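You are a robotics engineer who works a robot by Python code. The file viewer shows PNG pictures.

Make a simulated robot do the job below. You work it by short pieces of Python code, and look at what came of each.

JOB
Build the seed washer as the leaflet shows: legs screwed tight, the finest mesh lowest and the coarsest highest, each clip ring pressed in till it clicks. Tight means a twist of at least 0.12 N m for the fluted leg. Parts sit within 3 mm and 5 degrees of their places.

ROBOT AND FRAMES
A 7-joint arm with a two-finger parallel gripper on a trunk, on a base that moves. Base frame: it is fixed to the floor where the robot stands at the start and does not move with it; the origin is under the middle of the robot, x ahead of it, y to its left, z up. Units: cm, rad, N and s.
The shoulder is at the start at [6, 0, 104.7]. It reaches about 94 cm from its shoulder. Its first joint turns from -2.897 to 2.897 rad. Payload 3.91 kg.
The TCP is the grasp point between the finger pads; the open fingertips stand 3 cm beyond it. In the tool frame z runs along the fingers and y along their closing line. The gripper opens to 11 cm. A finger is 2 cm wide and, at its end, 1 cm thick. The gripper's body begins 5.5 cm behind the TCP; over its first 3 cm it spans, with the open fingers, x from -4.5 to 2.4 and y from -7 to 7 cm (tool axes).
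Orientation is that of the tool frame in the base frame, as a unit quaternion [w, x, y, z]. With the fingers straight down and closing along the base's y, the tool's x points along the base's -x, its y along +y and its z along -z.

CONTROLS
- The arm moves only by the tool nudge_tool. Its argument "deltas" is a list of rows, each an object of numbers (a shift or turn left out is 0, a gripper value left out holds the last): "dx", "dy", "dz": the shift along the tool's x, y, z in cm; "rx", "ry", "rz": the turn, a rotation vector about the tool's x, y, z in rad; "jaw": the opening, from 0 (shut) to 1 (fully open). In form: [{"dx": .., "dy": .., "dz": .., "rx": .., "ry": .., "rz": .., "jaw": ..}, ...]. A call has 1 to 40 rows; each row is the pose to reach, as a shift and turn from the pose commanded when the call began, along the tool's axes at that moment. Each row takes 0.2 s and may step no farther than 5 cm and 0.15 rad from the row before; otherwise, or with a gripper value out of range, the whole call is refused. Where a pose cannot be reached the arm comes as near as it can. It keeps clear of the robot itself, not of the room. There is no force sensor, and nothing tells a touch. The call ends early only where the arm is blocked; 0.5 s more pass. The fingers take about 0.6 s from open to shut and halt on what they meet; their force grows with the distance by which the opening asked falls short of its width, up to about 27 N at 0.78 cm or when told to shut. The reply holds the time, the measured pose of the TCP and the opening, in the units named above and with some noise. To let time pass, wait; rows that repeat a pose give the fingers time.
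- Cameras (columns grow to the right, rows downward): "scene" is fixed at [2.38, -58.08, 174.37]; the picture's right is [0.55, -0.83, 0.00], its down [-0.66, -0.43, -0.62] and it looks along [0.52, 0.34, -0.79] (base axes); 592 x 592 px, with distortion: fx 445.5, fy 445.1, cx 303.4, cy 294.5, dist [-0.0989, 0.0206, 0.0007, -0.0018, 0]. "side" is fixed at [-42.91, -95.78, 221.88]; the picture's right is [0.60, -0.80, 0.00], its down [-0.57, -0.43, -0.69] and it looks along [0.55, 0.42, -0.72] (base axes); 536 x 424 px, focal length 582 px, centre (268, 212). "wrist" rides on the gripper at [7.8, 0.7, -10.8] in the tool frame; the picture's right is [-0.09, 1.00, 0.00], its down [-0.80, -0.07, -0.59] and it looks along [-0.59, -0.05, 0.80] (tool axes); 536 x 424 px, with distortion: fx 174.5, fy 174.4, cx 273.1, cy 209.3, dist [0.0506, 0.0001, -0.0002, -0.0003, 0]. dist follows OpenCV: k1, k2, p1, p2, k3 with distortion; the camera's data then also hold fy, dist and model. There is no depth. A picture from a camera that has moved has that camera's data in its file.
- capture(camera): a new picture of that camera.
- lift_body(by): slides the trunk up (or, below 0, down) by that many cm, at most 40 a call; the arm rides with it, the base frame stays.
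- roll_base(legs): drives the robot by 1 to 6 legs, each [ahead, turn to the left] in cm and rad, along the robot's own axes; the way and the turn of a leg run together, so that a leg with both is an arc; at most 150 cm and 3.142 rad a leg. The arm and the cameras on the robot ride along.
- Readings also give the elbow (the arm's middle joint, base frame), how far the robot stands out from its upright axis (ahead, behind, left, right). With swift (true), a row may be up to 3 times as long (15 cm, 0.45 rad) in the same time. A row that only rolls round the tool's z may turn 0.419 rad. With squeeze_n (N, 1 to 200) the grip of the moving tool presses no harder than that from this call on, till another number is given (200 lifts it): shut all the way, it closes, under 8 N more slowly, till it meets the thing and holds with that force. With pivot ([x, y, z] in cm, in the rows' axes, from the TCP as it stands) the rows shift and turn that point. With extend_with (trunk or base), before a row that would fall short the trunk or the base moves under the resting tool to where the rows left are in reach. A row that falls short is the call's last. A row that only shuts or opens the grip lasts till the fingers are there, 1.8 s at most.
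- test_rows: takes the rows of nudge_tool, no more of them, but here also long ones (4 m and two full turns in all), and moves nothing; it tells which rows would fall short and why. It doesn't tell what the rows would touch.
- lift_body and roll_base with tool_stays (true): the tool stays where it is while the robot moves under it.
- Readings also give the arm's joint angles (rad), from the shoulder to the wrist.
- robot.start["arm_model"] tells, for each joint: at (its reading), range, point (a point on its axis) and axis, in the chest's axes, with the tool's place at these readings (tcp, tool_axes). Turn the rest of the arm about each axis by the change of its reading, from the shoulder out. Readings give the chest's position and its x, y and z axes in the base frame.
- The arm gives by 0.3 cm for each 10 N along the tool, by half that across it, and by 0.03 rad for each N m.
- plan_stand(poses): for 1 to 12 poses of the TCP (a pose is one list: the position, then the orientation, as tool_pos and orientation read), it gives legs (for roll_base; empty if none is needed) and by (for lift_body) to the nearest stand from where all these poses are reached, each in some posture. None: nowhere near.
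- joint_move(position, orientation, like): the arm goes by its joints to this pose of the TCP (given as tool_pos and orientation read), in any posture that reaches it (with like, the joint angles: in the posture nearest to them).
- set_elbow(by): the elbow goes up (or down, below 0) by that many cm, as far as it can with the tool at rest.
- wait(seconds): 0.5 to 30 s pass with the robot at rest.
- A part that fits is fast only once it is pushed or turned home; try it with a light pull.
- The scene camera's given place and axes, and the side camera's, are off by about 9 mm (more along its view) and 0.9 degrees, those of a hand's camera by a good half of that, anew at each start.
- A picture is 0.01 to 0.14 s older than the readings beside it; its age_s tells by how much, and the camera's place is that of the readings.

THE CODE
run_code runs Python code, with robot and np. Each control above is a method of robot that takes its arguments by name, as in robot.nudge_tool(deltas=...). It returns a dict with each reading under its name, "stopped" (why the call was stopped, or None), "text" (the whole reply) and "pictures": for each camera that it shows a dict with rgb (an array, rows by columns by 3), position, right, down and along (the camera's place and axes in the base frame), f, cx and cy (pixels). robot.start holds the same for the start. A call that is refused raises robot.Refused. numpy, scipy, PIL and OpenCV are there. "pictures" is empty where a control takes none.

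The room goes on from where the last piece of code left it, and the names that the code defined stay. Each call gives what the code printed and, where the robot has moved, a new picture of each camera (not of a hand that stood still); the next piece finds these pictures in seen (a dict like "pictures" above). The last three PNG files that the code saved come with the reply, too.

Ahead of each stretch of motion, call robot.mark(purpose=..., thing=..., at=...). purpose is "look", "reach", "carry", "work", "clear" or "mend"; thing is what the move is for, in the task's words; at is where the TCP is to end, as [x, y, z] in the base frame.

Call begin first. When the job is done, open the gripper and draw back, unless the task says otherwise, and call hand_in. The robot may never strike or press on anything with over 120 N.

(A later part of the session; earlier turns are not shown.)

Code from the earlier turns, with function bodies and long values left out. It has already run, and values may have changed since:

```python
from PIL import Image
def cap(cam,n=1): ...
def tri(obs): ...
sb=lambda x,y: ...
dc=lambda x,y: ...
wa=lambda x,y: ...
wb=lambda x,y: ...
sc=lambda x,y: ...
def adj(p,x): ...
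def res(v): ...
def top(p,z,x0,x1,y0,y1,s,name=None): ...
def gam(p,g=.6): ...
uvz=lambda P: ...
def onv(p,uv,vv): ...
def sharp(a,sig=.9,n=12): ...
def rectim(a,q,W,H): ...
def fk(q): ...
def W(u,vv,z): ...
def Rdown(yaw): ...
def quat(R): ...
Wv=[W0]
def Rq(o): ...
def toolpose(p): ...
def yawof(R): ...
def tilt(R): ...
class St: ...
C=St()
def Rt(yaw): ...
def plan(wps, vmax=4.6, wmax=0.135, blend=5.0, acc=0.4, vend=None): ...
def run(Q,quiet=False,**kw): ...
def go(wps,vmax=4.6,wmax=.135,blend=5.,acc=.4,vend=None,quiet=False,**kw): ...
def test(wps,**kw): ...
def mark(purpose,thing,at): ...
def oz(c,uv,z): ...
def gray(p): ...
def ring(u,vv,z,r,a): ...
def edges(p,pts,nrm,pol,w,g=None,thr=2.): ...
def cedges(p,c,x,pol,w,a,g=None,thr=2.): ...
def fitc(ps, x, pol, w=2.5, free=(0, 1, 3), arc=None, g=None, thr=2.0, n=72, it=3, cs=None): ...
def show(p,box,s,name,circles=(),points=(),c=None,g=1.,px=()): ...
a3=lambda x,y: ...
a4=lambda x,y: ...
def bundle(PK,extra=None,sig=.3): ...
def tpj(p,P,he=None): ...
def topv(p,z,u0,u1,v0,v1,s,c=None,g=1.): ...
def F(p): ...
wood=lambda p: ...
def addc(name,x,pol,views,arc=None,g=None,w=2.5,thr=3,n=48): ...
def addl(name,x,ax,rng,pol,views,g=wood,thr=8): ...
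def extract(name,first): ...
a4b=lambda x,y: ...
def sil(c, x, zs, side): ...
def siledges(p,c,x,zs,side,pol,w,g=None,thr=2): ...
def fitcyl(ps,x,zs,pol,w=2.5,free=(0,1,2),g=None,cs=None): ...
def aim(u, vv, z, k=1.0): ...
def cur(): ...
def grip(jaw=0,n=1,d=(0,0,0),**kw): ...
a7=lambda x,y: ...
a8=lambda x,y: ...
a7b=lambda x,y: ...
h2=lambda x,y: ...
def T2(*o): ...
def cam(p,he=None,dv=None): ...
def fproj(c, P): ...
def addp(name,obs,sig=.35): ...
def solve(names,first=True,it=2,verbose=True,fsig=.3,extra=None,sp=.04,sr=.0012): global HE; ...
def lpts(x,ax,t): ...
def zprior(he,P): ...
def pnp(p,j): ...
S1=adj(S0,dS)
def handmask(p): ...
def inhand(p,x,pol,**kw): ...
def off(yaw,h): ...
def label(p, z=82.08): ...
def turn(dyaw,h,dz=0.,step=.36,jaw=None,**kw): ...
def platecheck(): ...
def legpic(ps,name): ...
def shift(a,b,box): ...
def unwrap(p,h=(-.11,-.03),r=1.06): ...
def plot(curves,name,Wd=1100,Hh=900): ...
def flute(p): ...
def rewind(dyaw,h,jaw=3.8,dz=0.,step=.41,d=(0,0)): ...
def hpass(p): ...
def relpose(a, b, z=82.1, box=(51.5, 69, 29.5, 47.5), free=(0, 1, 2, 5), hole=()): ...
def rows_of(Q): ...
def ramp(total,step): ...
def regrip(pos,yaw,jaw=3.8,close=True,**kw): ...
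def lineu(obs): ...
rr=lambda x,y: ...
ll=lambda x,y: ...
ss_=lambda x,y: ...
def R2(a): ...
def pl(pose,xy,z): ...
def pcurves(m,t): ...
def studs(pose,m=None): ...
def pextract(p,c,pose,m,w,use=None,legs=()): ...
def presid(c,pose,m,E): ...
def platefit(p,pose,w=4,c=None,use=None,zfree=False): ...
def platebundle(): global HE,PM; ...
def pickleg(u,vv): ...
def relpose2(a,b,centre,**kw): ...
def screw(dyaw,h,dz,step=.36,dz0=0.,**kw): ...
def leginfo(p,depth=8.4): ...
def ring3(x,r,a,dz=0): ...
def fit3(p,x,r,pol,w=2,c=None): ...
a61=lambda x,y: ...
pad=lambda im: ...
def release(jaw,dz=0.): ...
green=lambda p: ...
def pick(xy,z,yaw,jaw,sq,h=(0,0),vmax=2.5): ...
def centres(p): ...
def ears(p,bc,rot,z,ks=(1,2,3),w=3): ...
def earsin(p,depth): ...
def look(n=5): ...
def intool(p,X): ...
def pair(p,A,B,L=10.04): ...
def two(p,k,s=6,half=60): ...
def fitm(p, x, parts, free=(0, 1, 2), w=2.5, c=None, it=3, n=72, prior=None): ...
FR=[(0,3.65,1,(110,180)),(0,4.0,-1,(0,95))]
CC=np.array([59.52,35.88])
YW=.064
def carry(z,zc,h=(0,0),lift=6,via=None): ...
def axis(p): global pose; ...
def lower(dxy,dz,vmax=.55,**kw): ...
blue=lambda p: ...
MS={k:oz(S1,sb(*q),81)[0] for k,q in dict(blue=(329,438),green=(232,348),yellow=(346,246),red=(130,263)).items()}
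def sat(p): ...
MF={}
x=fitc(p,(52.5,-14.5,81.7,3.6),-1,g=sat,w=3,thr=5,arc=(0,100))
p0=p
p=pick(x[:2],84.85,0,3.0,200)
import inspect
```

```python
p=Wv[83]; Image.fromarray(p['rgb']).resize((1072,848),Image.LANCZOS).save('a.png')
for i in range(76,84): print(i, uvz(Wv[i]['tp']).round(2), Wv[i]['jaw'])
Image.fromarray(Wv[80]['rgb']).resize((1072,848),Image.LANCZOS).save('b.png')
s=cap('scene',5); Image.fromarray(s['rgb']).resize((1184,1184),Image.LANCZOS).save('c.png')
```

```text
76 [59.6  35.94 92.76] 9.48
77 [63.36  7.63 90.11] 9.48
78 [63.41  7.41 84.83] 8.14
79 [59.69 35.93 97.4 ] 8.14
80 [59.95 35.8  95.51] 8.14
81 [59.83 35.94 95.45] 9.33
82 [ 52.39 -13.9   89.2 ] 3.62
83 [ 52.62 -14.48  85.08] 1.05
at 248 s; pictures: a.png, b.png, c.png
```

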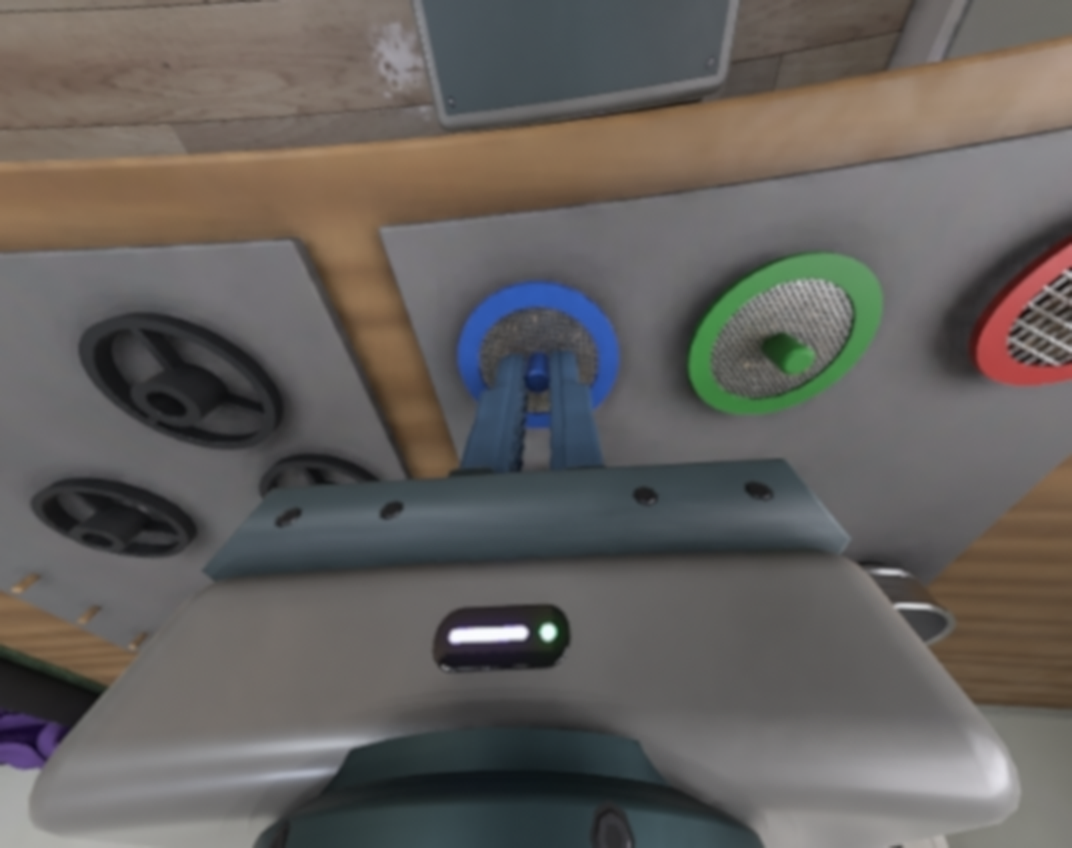

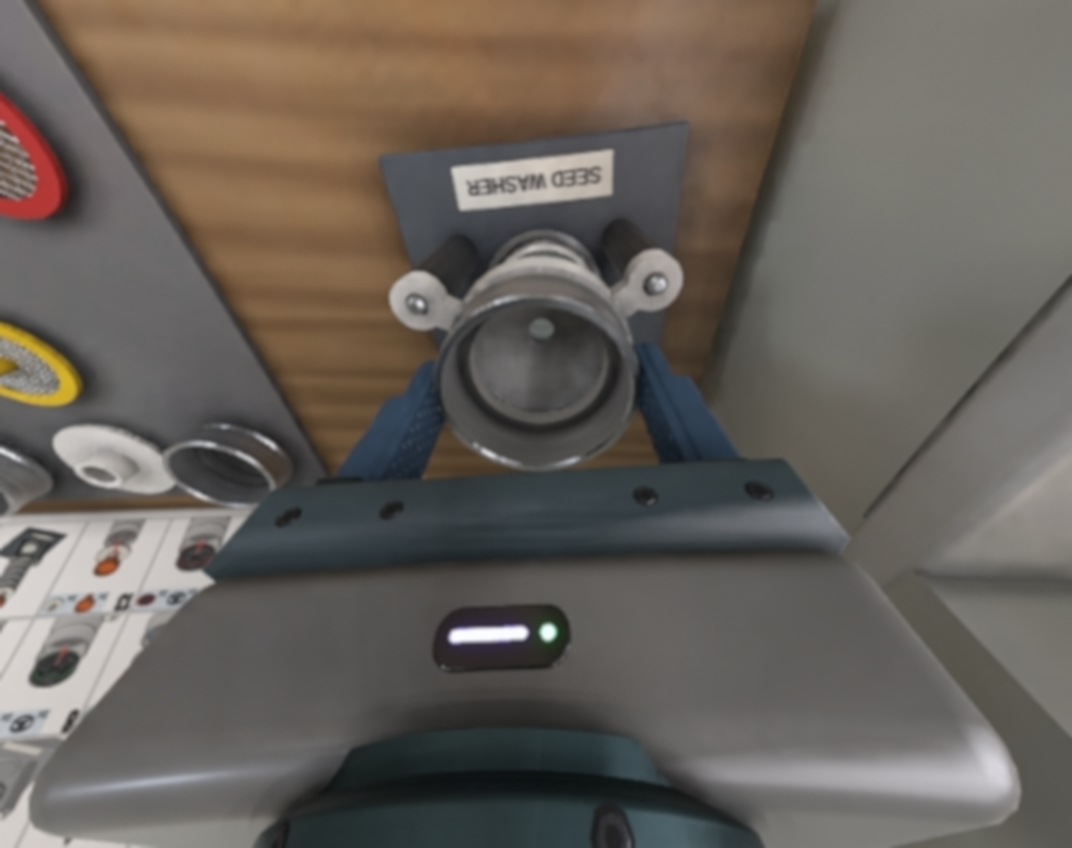

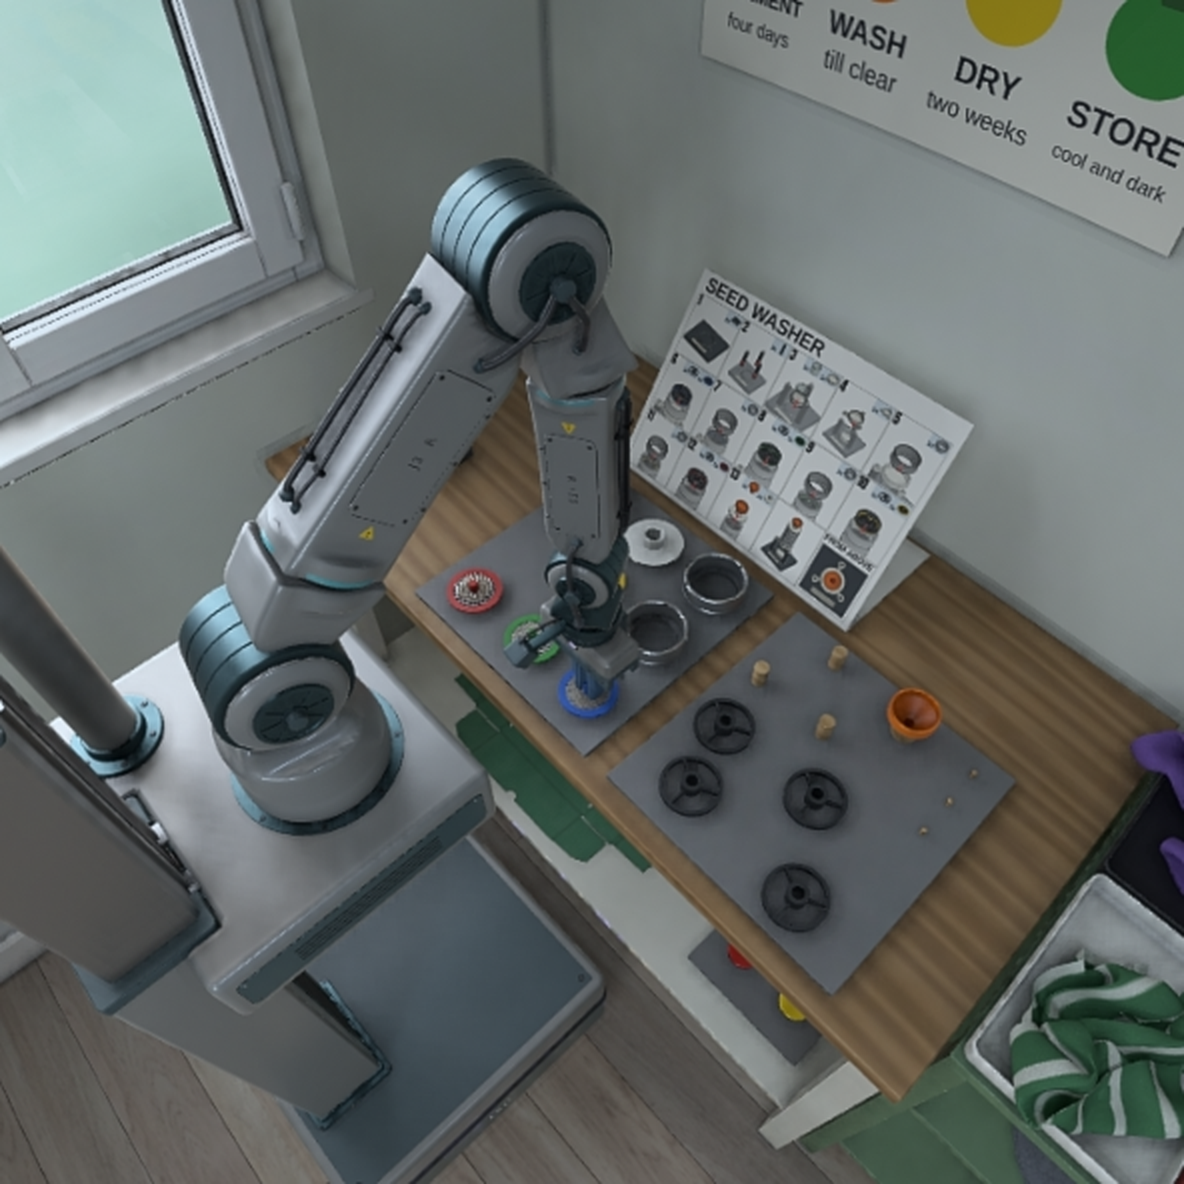

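```python
mark('carry','blue mesh',(CC[0],CC[1],96.4))
p=carry(99.2,101.6,h=(0.1,0),lift=7)
print(axis(p))
print(inhand(p,(-0.1,0,3.45,3.6),-1,g=sat,thr=5,free=(0,1,2)))
print(inhand(p,(-0.1,0,3.45,2.69),1,g=sat,thr=5,free=(0,1,2)))
show(p,(190,90,350,250),6,'a.png')
```

```text
t 251.2 at [60.037 35.962 99.331] err [0.417 0.076 0.131] yaw 0.064 e -0.0030 tilt [0.    0.004] open 1.05 q [-1.253, 0.826, -0.611, 1.496, 0.536, 0.988, 0.443] chest z 112.72
view 84
{'model': array([ 0.25 ,  0.033, 17.606]), 'feet': array([ 0.262,  0.001, 17.796]), 'ears': array([0.247, 0.044, 8.041])}
(array([ 0.123, -0.017,  3.555,  3.6  ]), (48, 0.14))
(array([ 0.102, -0.019,  3.399,  2.69 ]), (42, 0.06))
at 251 s; pictures: scene, wrist, side, a.png
```

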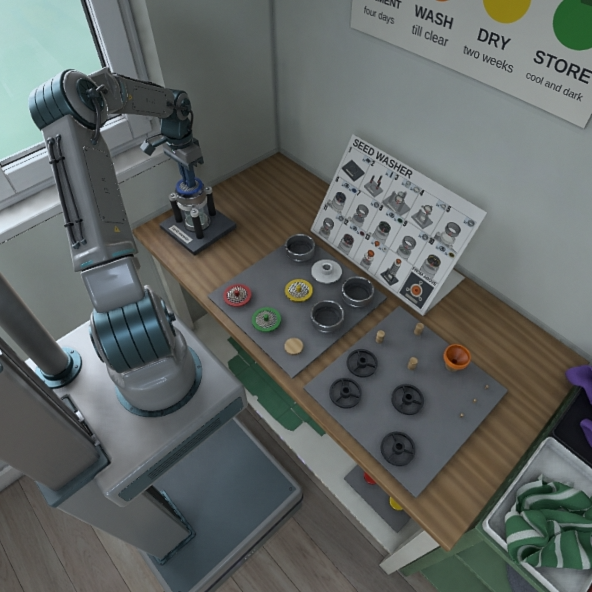

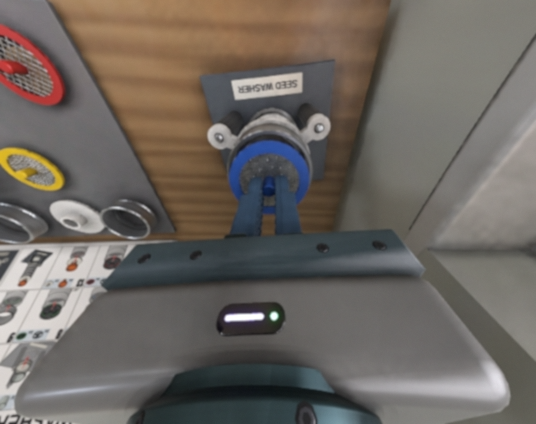

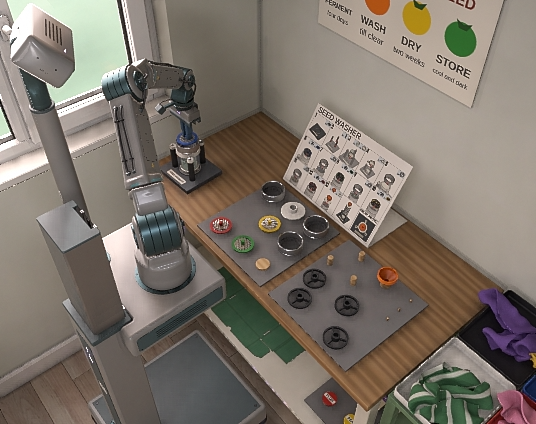

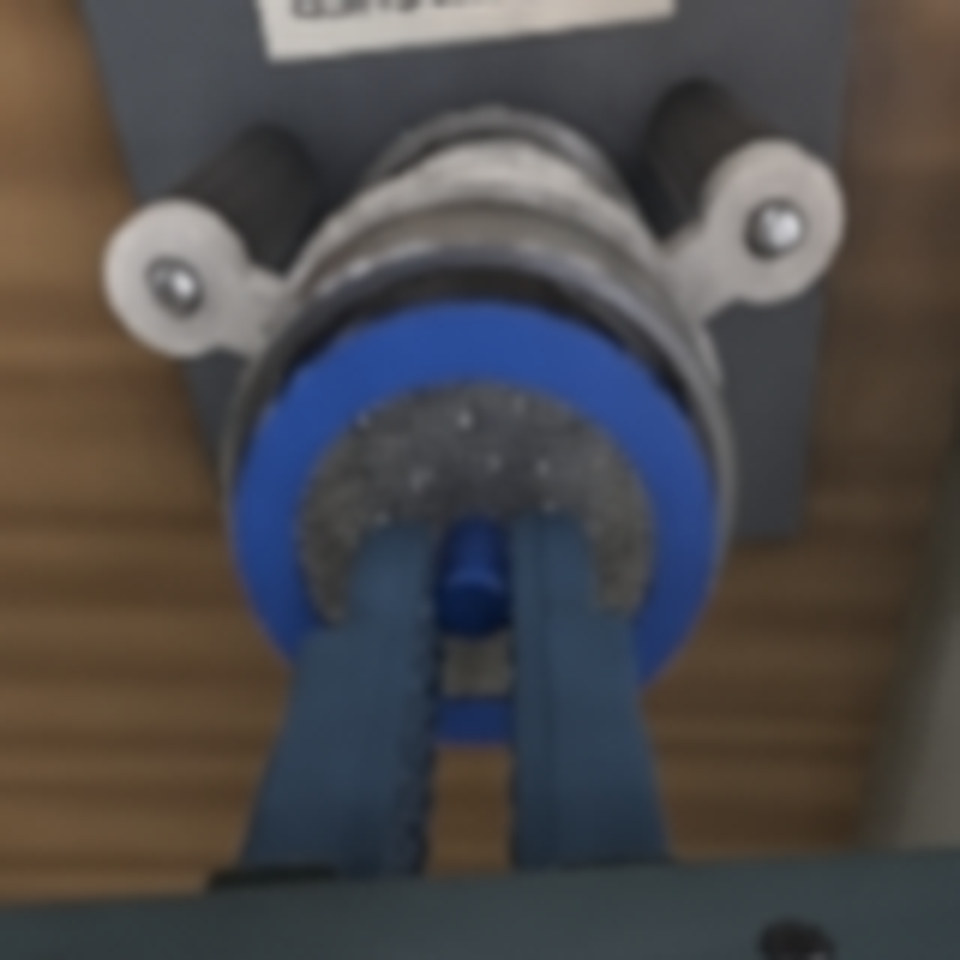

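```python
for i in (80,81):
    q=Wv[i]; tp=uvz(q['tp']); x=fitm(q,(tp[0],tp[1],94.5),FR); print(i,intool(q,x),fitm.q,axis(q))
q=Wv[81]; x=fitm(q,(tp[0],tp[1],94.5),FR)
show(q,(205,125,335,245),8,'a.png',g=.7)
for dz,r,pol in((2.0,3.7,1),(2.3,3.7,1),(2.3,3.1,-1),(2.6,3.1,-1)):
    try:
        y=fitc(q,(x[0],x[1],x[2]-dz,r),pol,free=(2,3),arc=(0,110),w=2); print(dz,r,pol,y[2]-x[2],y[3],fitc.q)
    except Exception as e: print(e)
show(q,(205,125,335,245),8,'b.png',g=.7,circles=[(x[0],x[1],x[2],3.7),(x[0],x[1],x[2]-2.2,3.7)])
```

```text
80 [-0.008  0.053  0.928] [(22, 0.03, 0.21), (16, -0.08, 0.64)] {'model': array([ 0.039,  0.024, 13.781]), 'feet': array([ 0.068, -0.007, 13.948]), 'ears': array([0.028, 0.025, 4.347])}
81 [-0.003 -0.023  0.796] [(23, 0.07, 0.32), (19, 0.02, 0.41)] {'model': array([ 0.034, -0.011, 13.722]), 'feet': array([ 0.071, -0.035, 13.864]), 'ears': array([ 0.031, -0.017,  4.269])}
2.0 3.7 1 -2.231997594865888 3.6216529242867526 (44, 0.44)
2.3 3.7 1 -2.231061586123232 3.6223076093900204 (44, 0.42)
2.3 3.1 -1 -2.413365906255038 3.0790248527594923 (44, 0.23)
2.6 3.1 -1 -2.413648384108157 3.0792419909512048 (44, 0.23)
at 251 s; pictures: a.png, b.png
```

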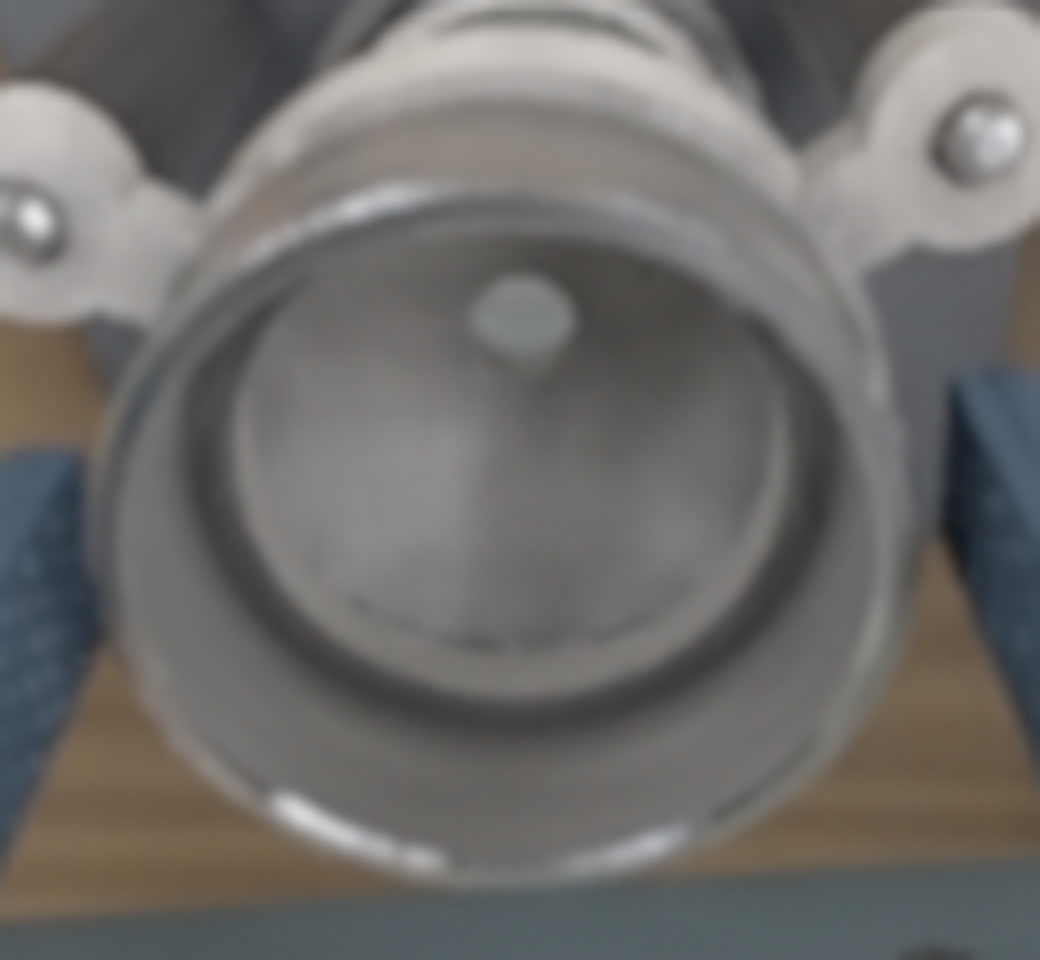

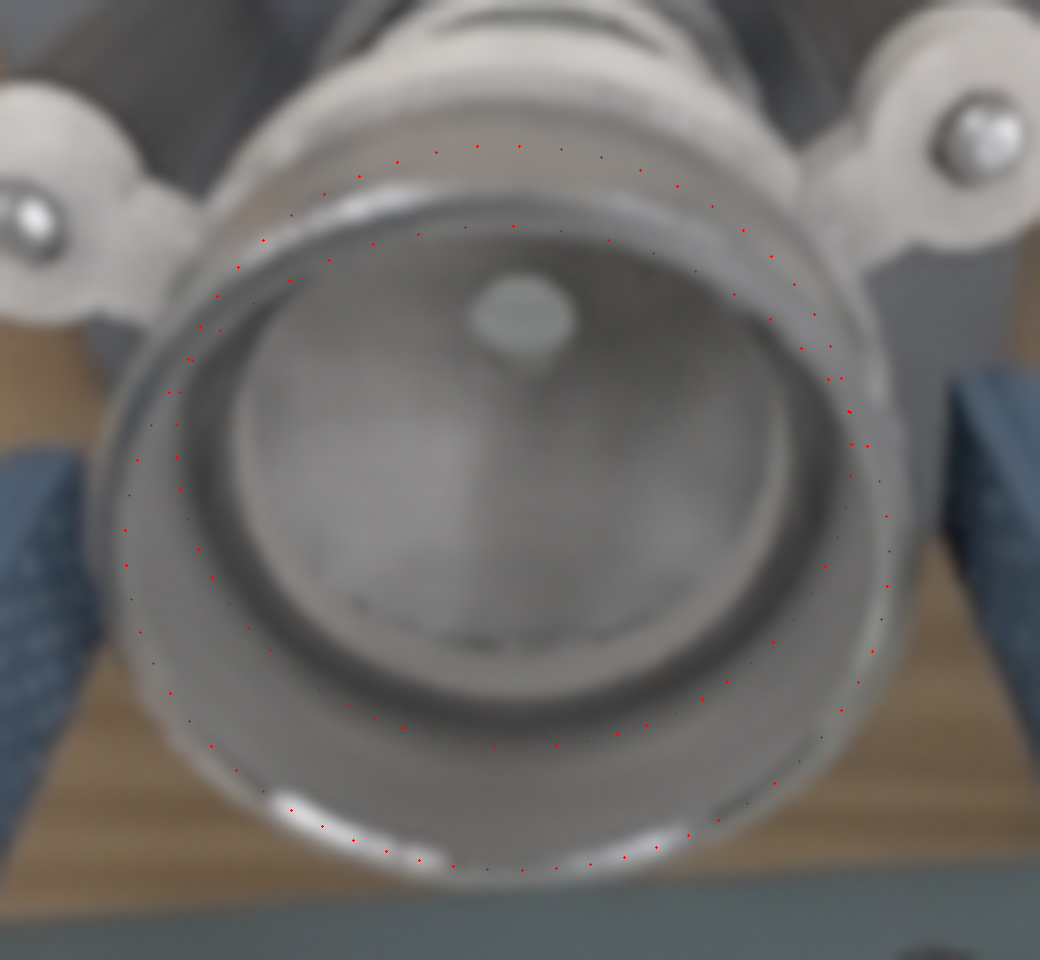

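```python
def meshin(p,d=3.45):
    a=inhand(p,(-0.1,0,d,2.69),1,g=sat,thr=5,free=(0,1,2)); return a[0].round(3),a[1]
p=lower((0.11,0.05),1.3)
print(axis(p)); print(meshin(p))
show(p,(190,90,350,250),6,'a.png')
```

```text
t 252.3 at [59.945 36.131 98.155] err [0.439 0.202 0.255] yaw 0.064 e -0.0017 tilt [0.001 0.005] open 1.05 q [-1.264, 0.846, -0.623, 1.501, 0.562, 0.972, 0.428] chest z 112.66
view 85
{'model': array([ 0.12 , -0.134, 16.423]), 'feet': array([ 0.15 , -0.154, 16.533]), 'ears': array([ 0.125, -0.099,  6.812])}
(array([ 0.097, -0.018,  3.408,  2.69 ]), (42, 0.04))
at 252 s; pictures: scene, wrist, side, a.png
```

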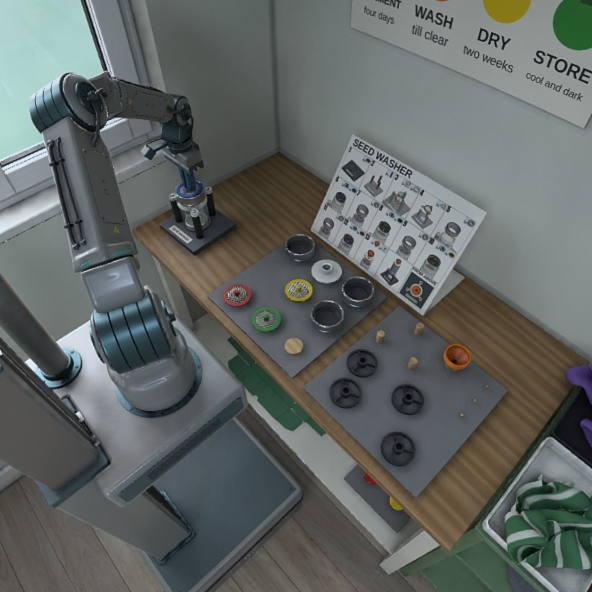

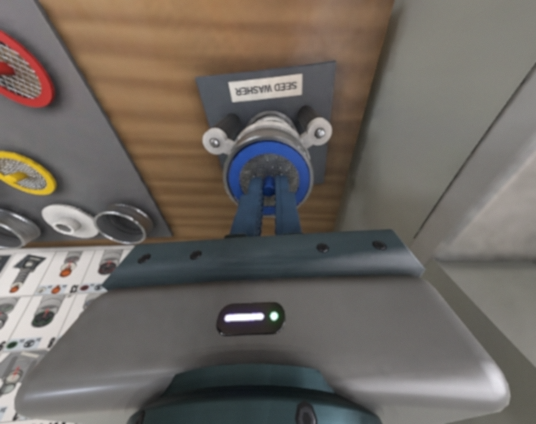

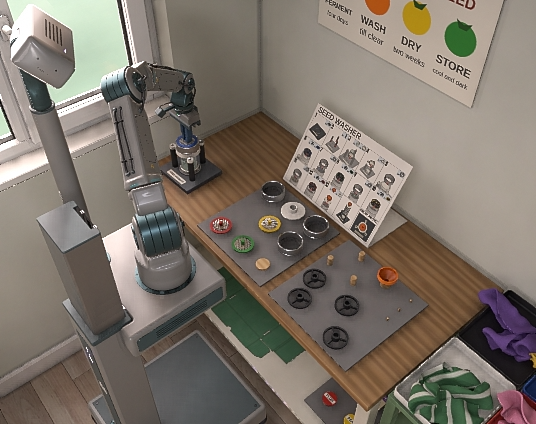

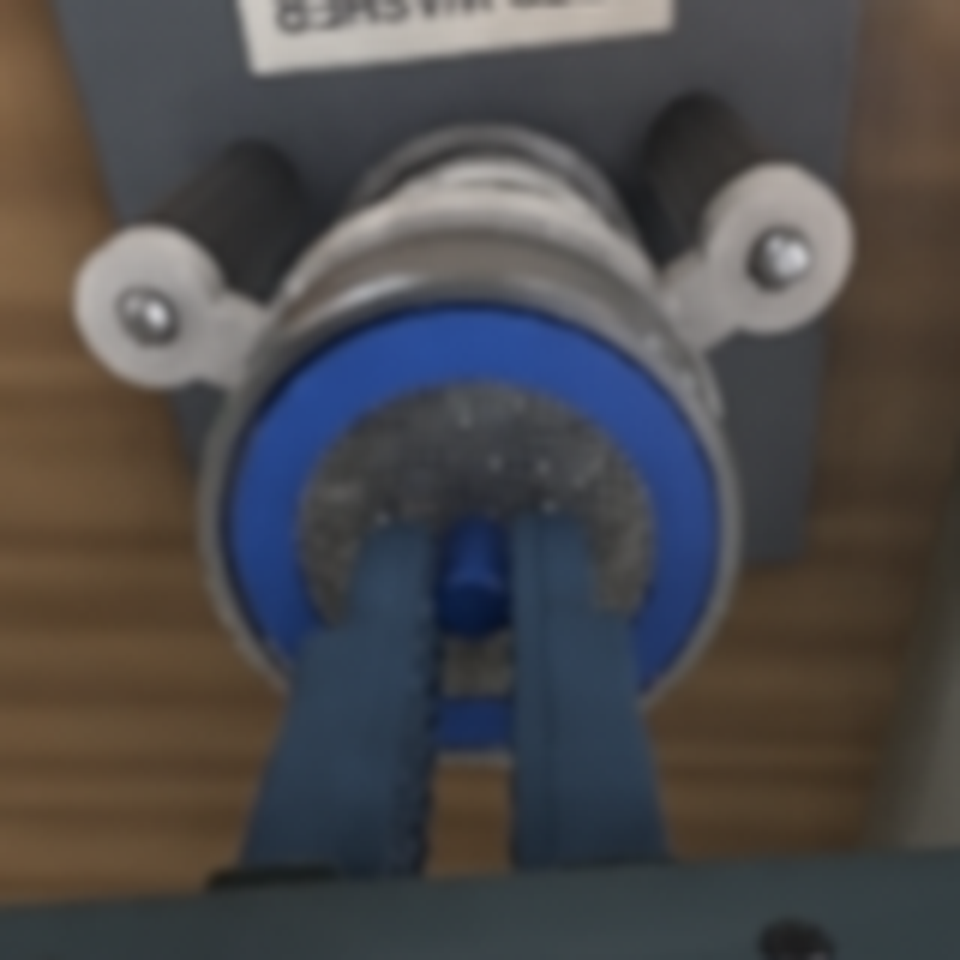

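```python
p=lower((0.0,-0.08),2.0)
print(axis(p)); print(meshin(p))
show(p,(190,90,350,250),6,'a.png')
```

```text
t 253.8 at [59.889 35.987 96.058] err [0.378 0.138 0.158] yaw 0.064 e -0.0016 tilt [0.001 0.004] open 1.05 q [-1.253, 0.873, -0.602, 1.513, 0.576, 0.934, 0.417] chest z 112.66
view 86
{'model': array([ 0.045, -0.042, 14.32 ]), 'feet': array([ 0.083, -0.048, 14.415]), 'ears': array([ 0.039, -0.002,  4.773])}
(array([ 0.155, -0.002,  3.297,  2.69 ]), (20, 0.06))
at 254 s; pictures: scene, wrist, side, a.png
```

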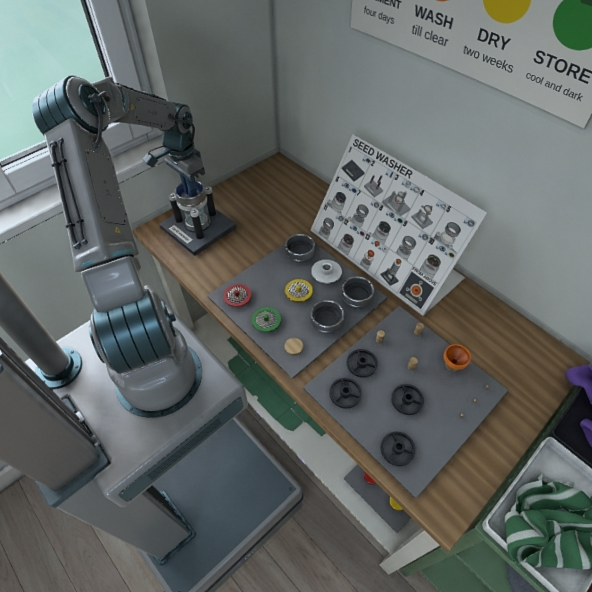

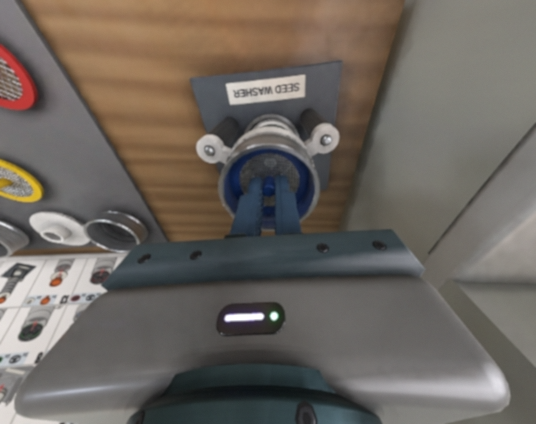

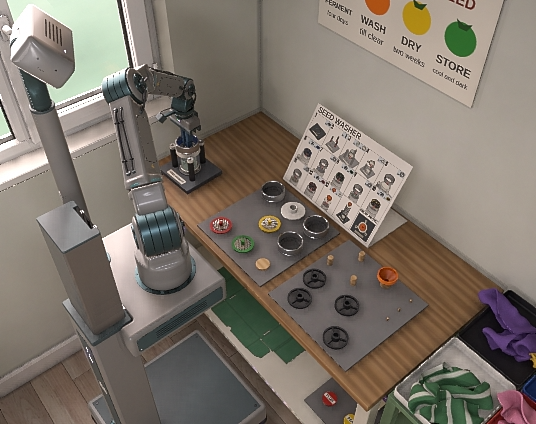

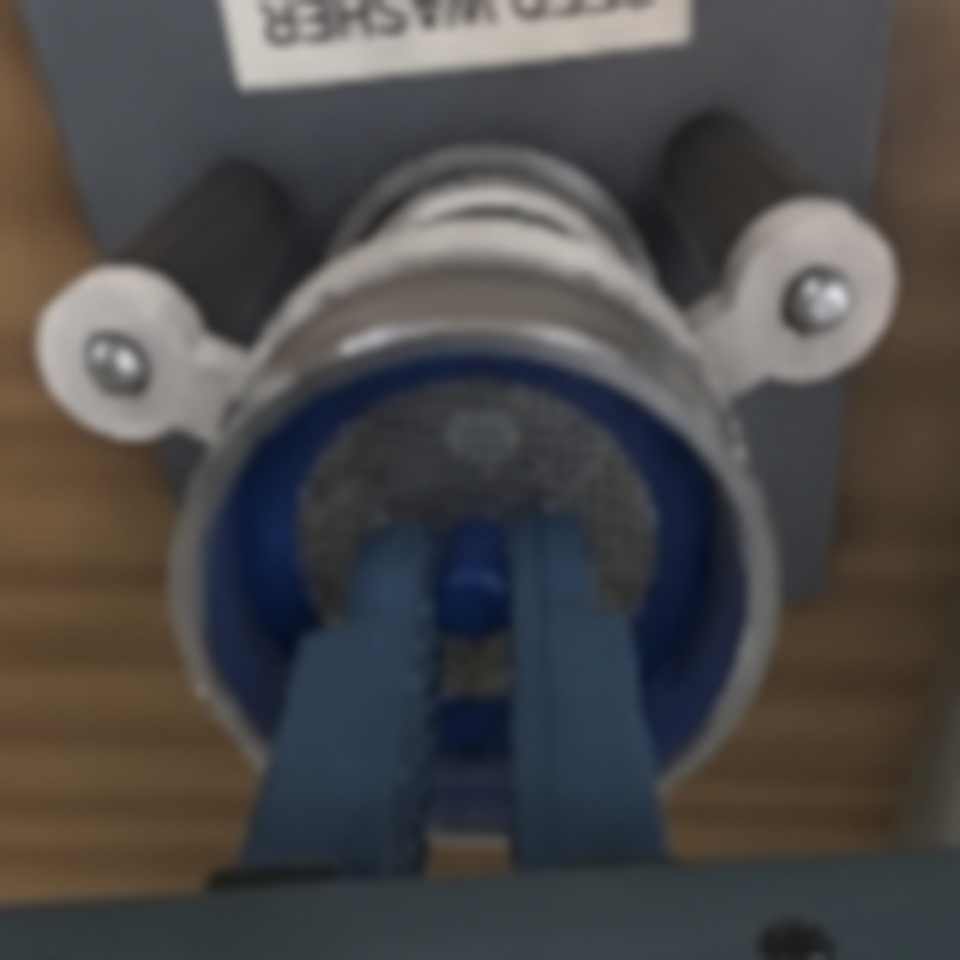

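```python
mark('clear','blue mesh',cur()[:3])
release(2.6,-0.1); p=look(10)
print(C.m,C.err,axis(p)); print(meshin(p))
show(p,(205,125,335,245),8,'a.png',g=.7)
q=Wv[83]; show(q,(20,130,170,290),6,'b.png',g=.55)
q=Wv[82]; show(q,(20,110,190,280),6,'c.png',g=.55)
```

```text
view 87
[59.877 35.981 96.017] [0.365 0.131 0.217] {'model': array([ 0.027, -0.028, 14.28 ]), 'feet': array([ 0.058, -0.04 , 14.399]), 'ears': array([0.023, 0.008, 4.719])}
(array([0.154, 0.008, 3.284, 2.69 ]), (20, 0.03))
at 255 s; pictures: scene, wrist, side, a.png, b.png, c.png
```

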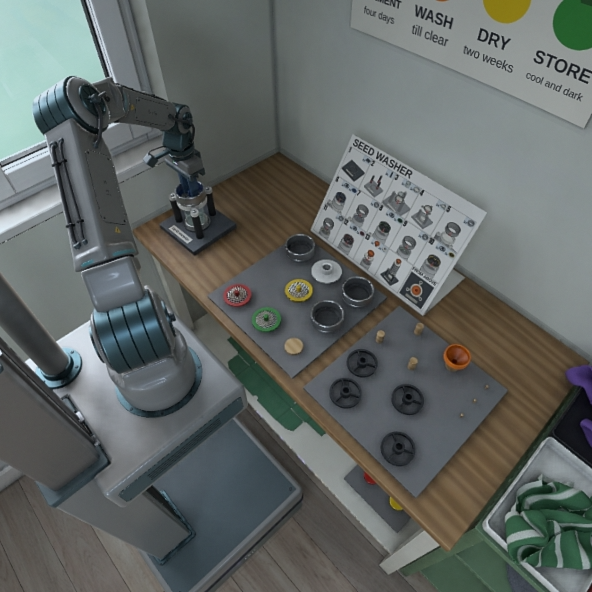

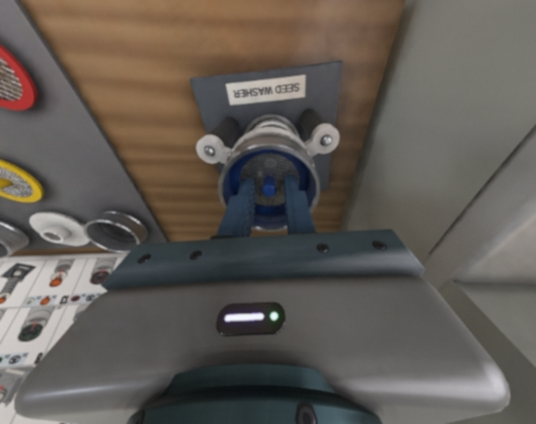

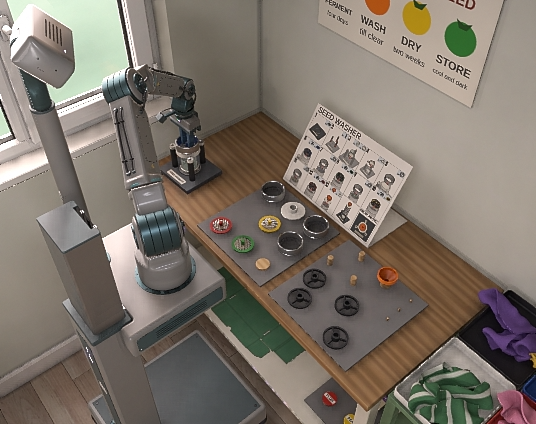

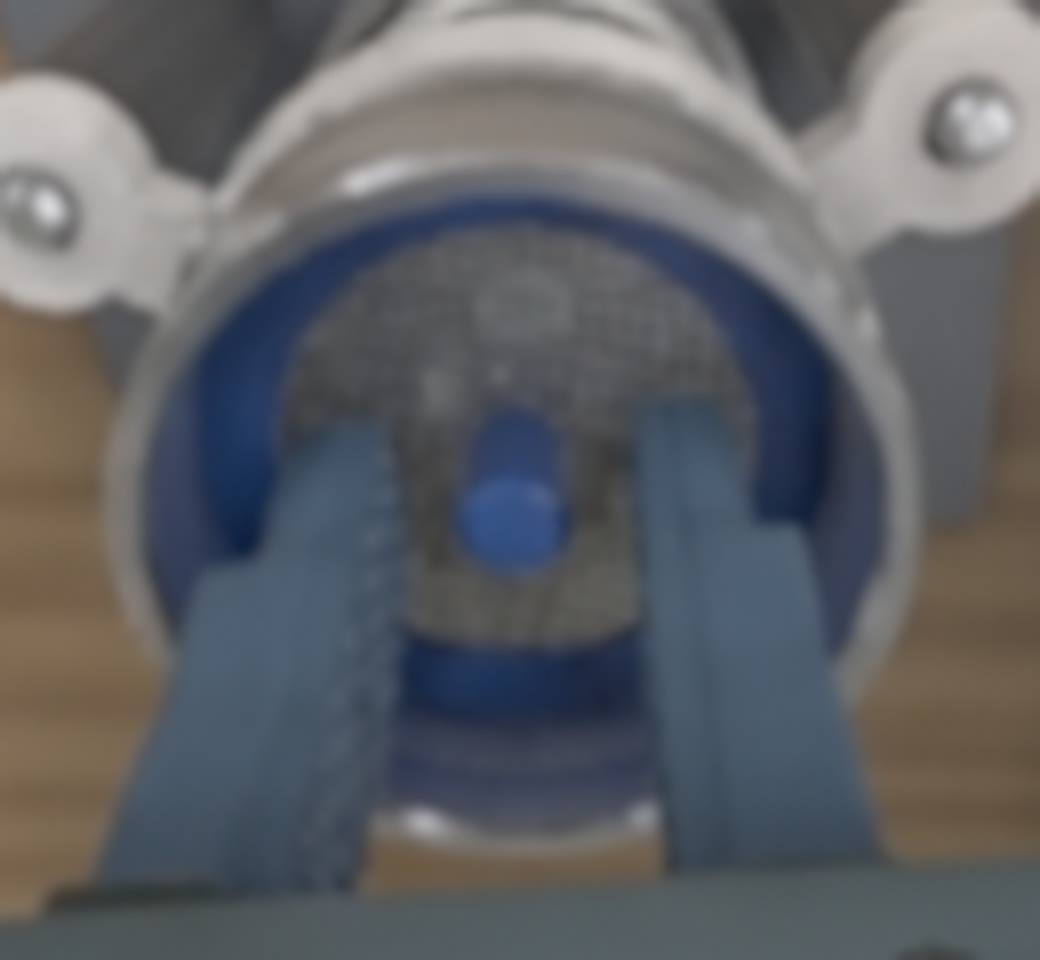

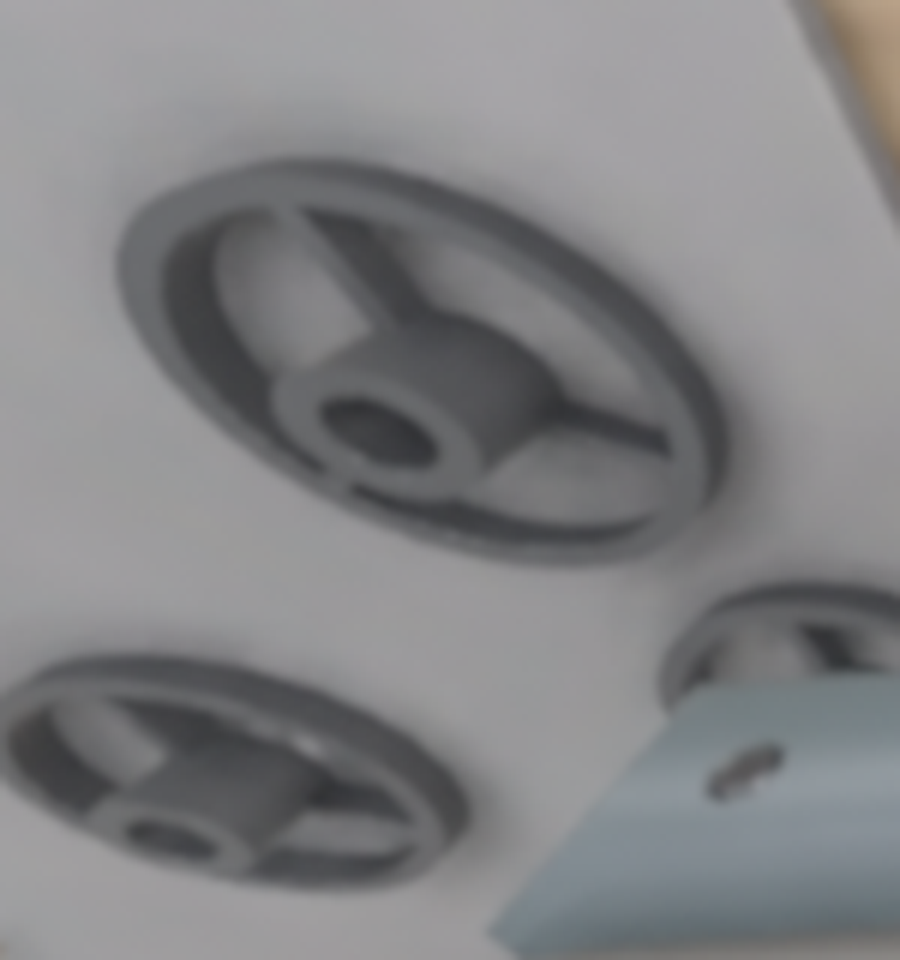

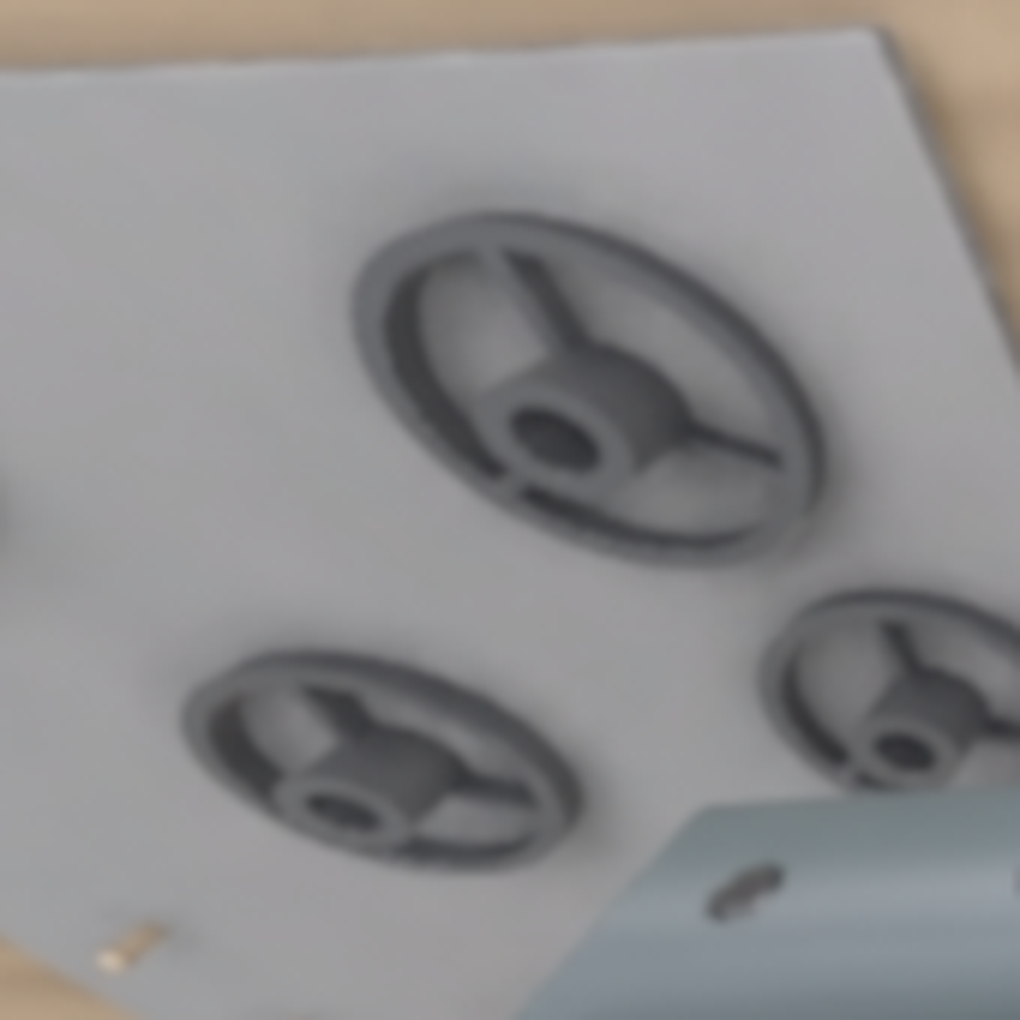

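```python
for i in (82,83):
    q=Wv[i]
    r1=fitc(q,(52.8,-31.4,81.4,3.55),1,free=(0,1),arc=(0,90),w=4); r1=fitc(q,r1,1,free=(0,1),arc=(0,90)); print(i,'far outer',r1,fitc.q)
    for z in (81.2,81.4,81.6):
        x=fitm(q,(r1[0],r1[1],z),[(0,3.55,1,(0,90)),(0,3.0,-1,(110,180))],free=(0,1)); print(z,x,fitm.q)
    h=fitc(q,(r1[0],r1[1],82.6,0.65),1,free=(2,3),w=4); print('hole',h,fitc.q)
    h=fitc(q,h,1,free=(0,1,3),w=2); print('hole',h,fitc.q)
```

```text
82 far outer [ 52.814 -31.313  81.4     3.55 ] (36, 0.09)
81.2 [ 52.899 -31.563  81.2  ] [(36, -0.03, 0.15), (5, 0.75, 0.75)]
81.4 [ 52.809 -31.31   81.4  ] [(36, -0.07, 0.1), (11, -1.26, 1.29)]
81.6 [ 52.717 -31.05   81.6  ] [(36, -0.05, 0.06), (14, -0.9, 0.9)]
hole [ 52.814 -31.313  82.352   0.675] (72, 0.04)
hole [ 52.812 -31.313  82.352   0.675] (72, 0.04)
83 far outer [ 52.778 -31.107  81.4     3.55 ] (36, 0.05)
81.2 [ 52.89  -31.419  81.2  ] [(36, -0.09, 0.17), (2, 0.62, 0.62)]
81.4 [ 52.773 -31.102  81.4  ] [(36, -0.05, 0.08), (12, -1.23, 1.23)]
81.6 [ 52.649 -30.78   81.6  ] [(36, -0.08, 0.16), (12, -0.38, 0.42)]
hole [ 52.778 -31.107  82.371   0.668] (72, 0.13)
hole [ 52.758 -31.113  82.371   0.673] (72, 0.1)
at 255 s; pictures: none, as the robot has not moved
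```

```python
ims=[topv(Wv[82],81.4,46,67,-47,-23,40,g=.55),topv(Wv[83],81.4,46,67,-47,-23,40,g=.55)]
Image.fromarray(ims[0]).save('a.png')
s=cap('scene',10)
c=dict(s); c.update({k:S1[k] for k in ('position','right','down','along')})
Image.fromarray(topv(s,81.4,46,67,-53,-23,34,c=S1,g=.5)).save('b.png')
q=Wv[83]; x=(52.77,-31.11)
show(q,(30,145,150,235),9,'c.png',g=.55,circles=[(*x,81.4,3.55),(*x,81.4,3.05),(*x,80.85,3.55),(*x,82.37,1.15),(*x,81.4,1.15)])
```

```text
at 255 s; pictures: a.png, b.png, c.png
```

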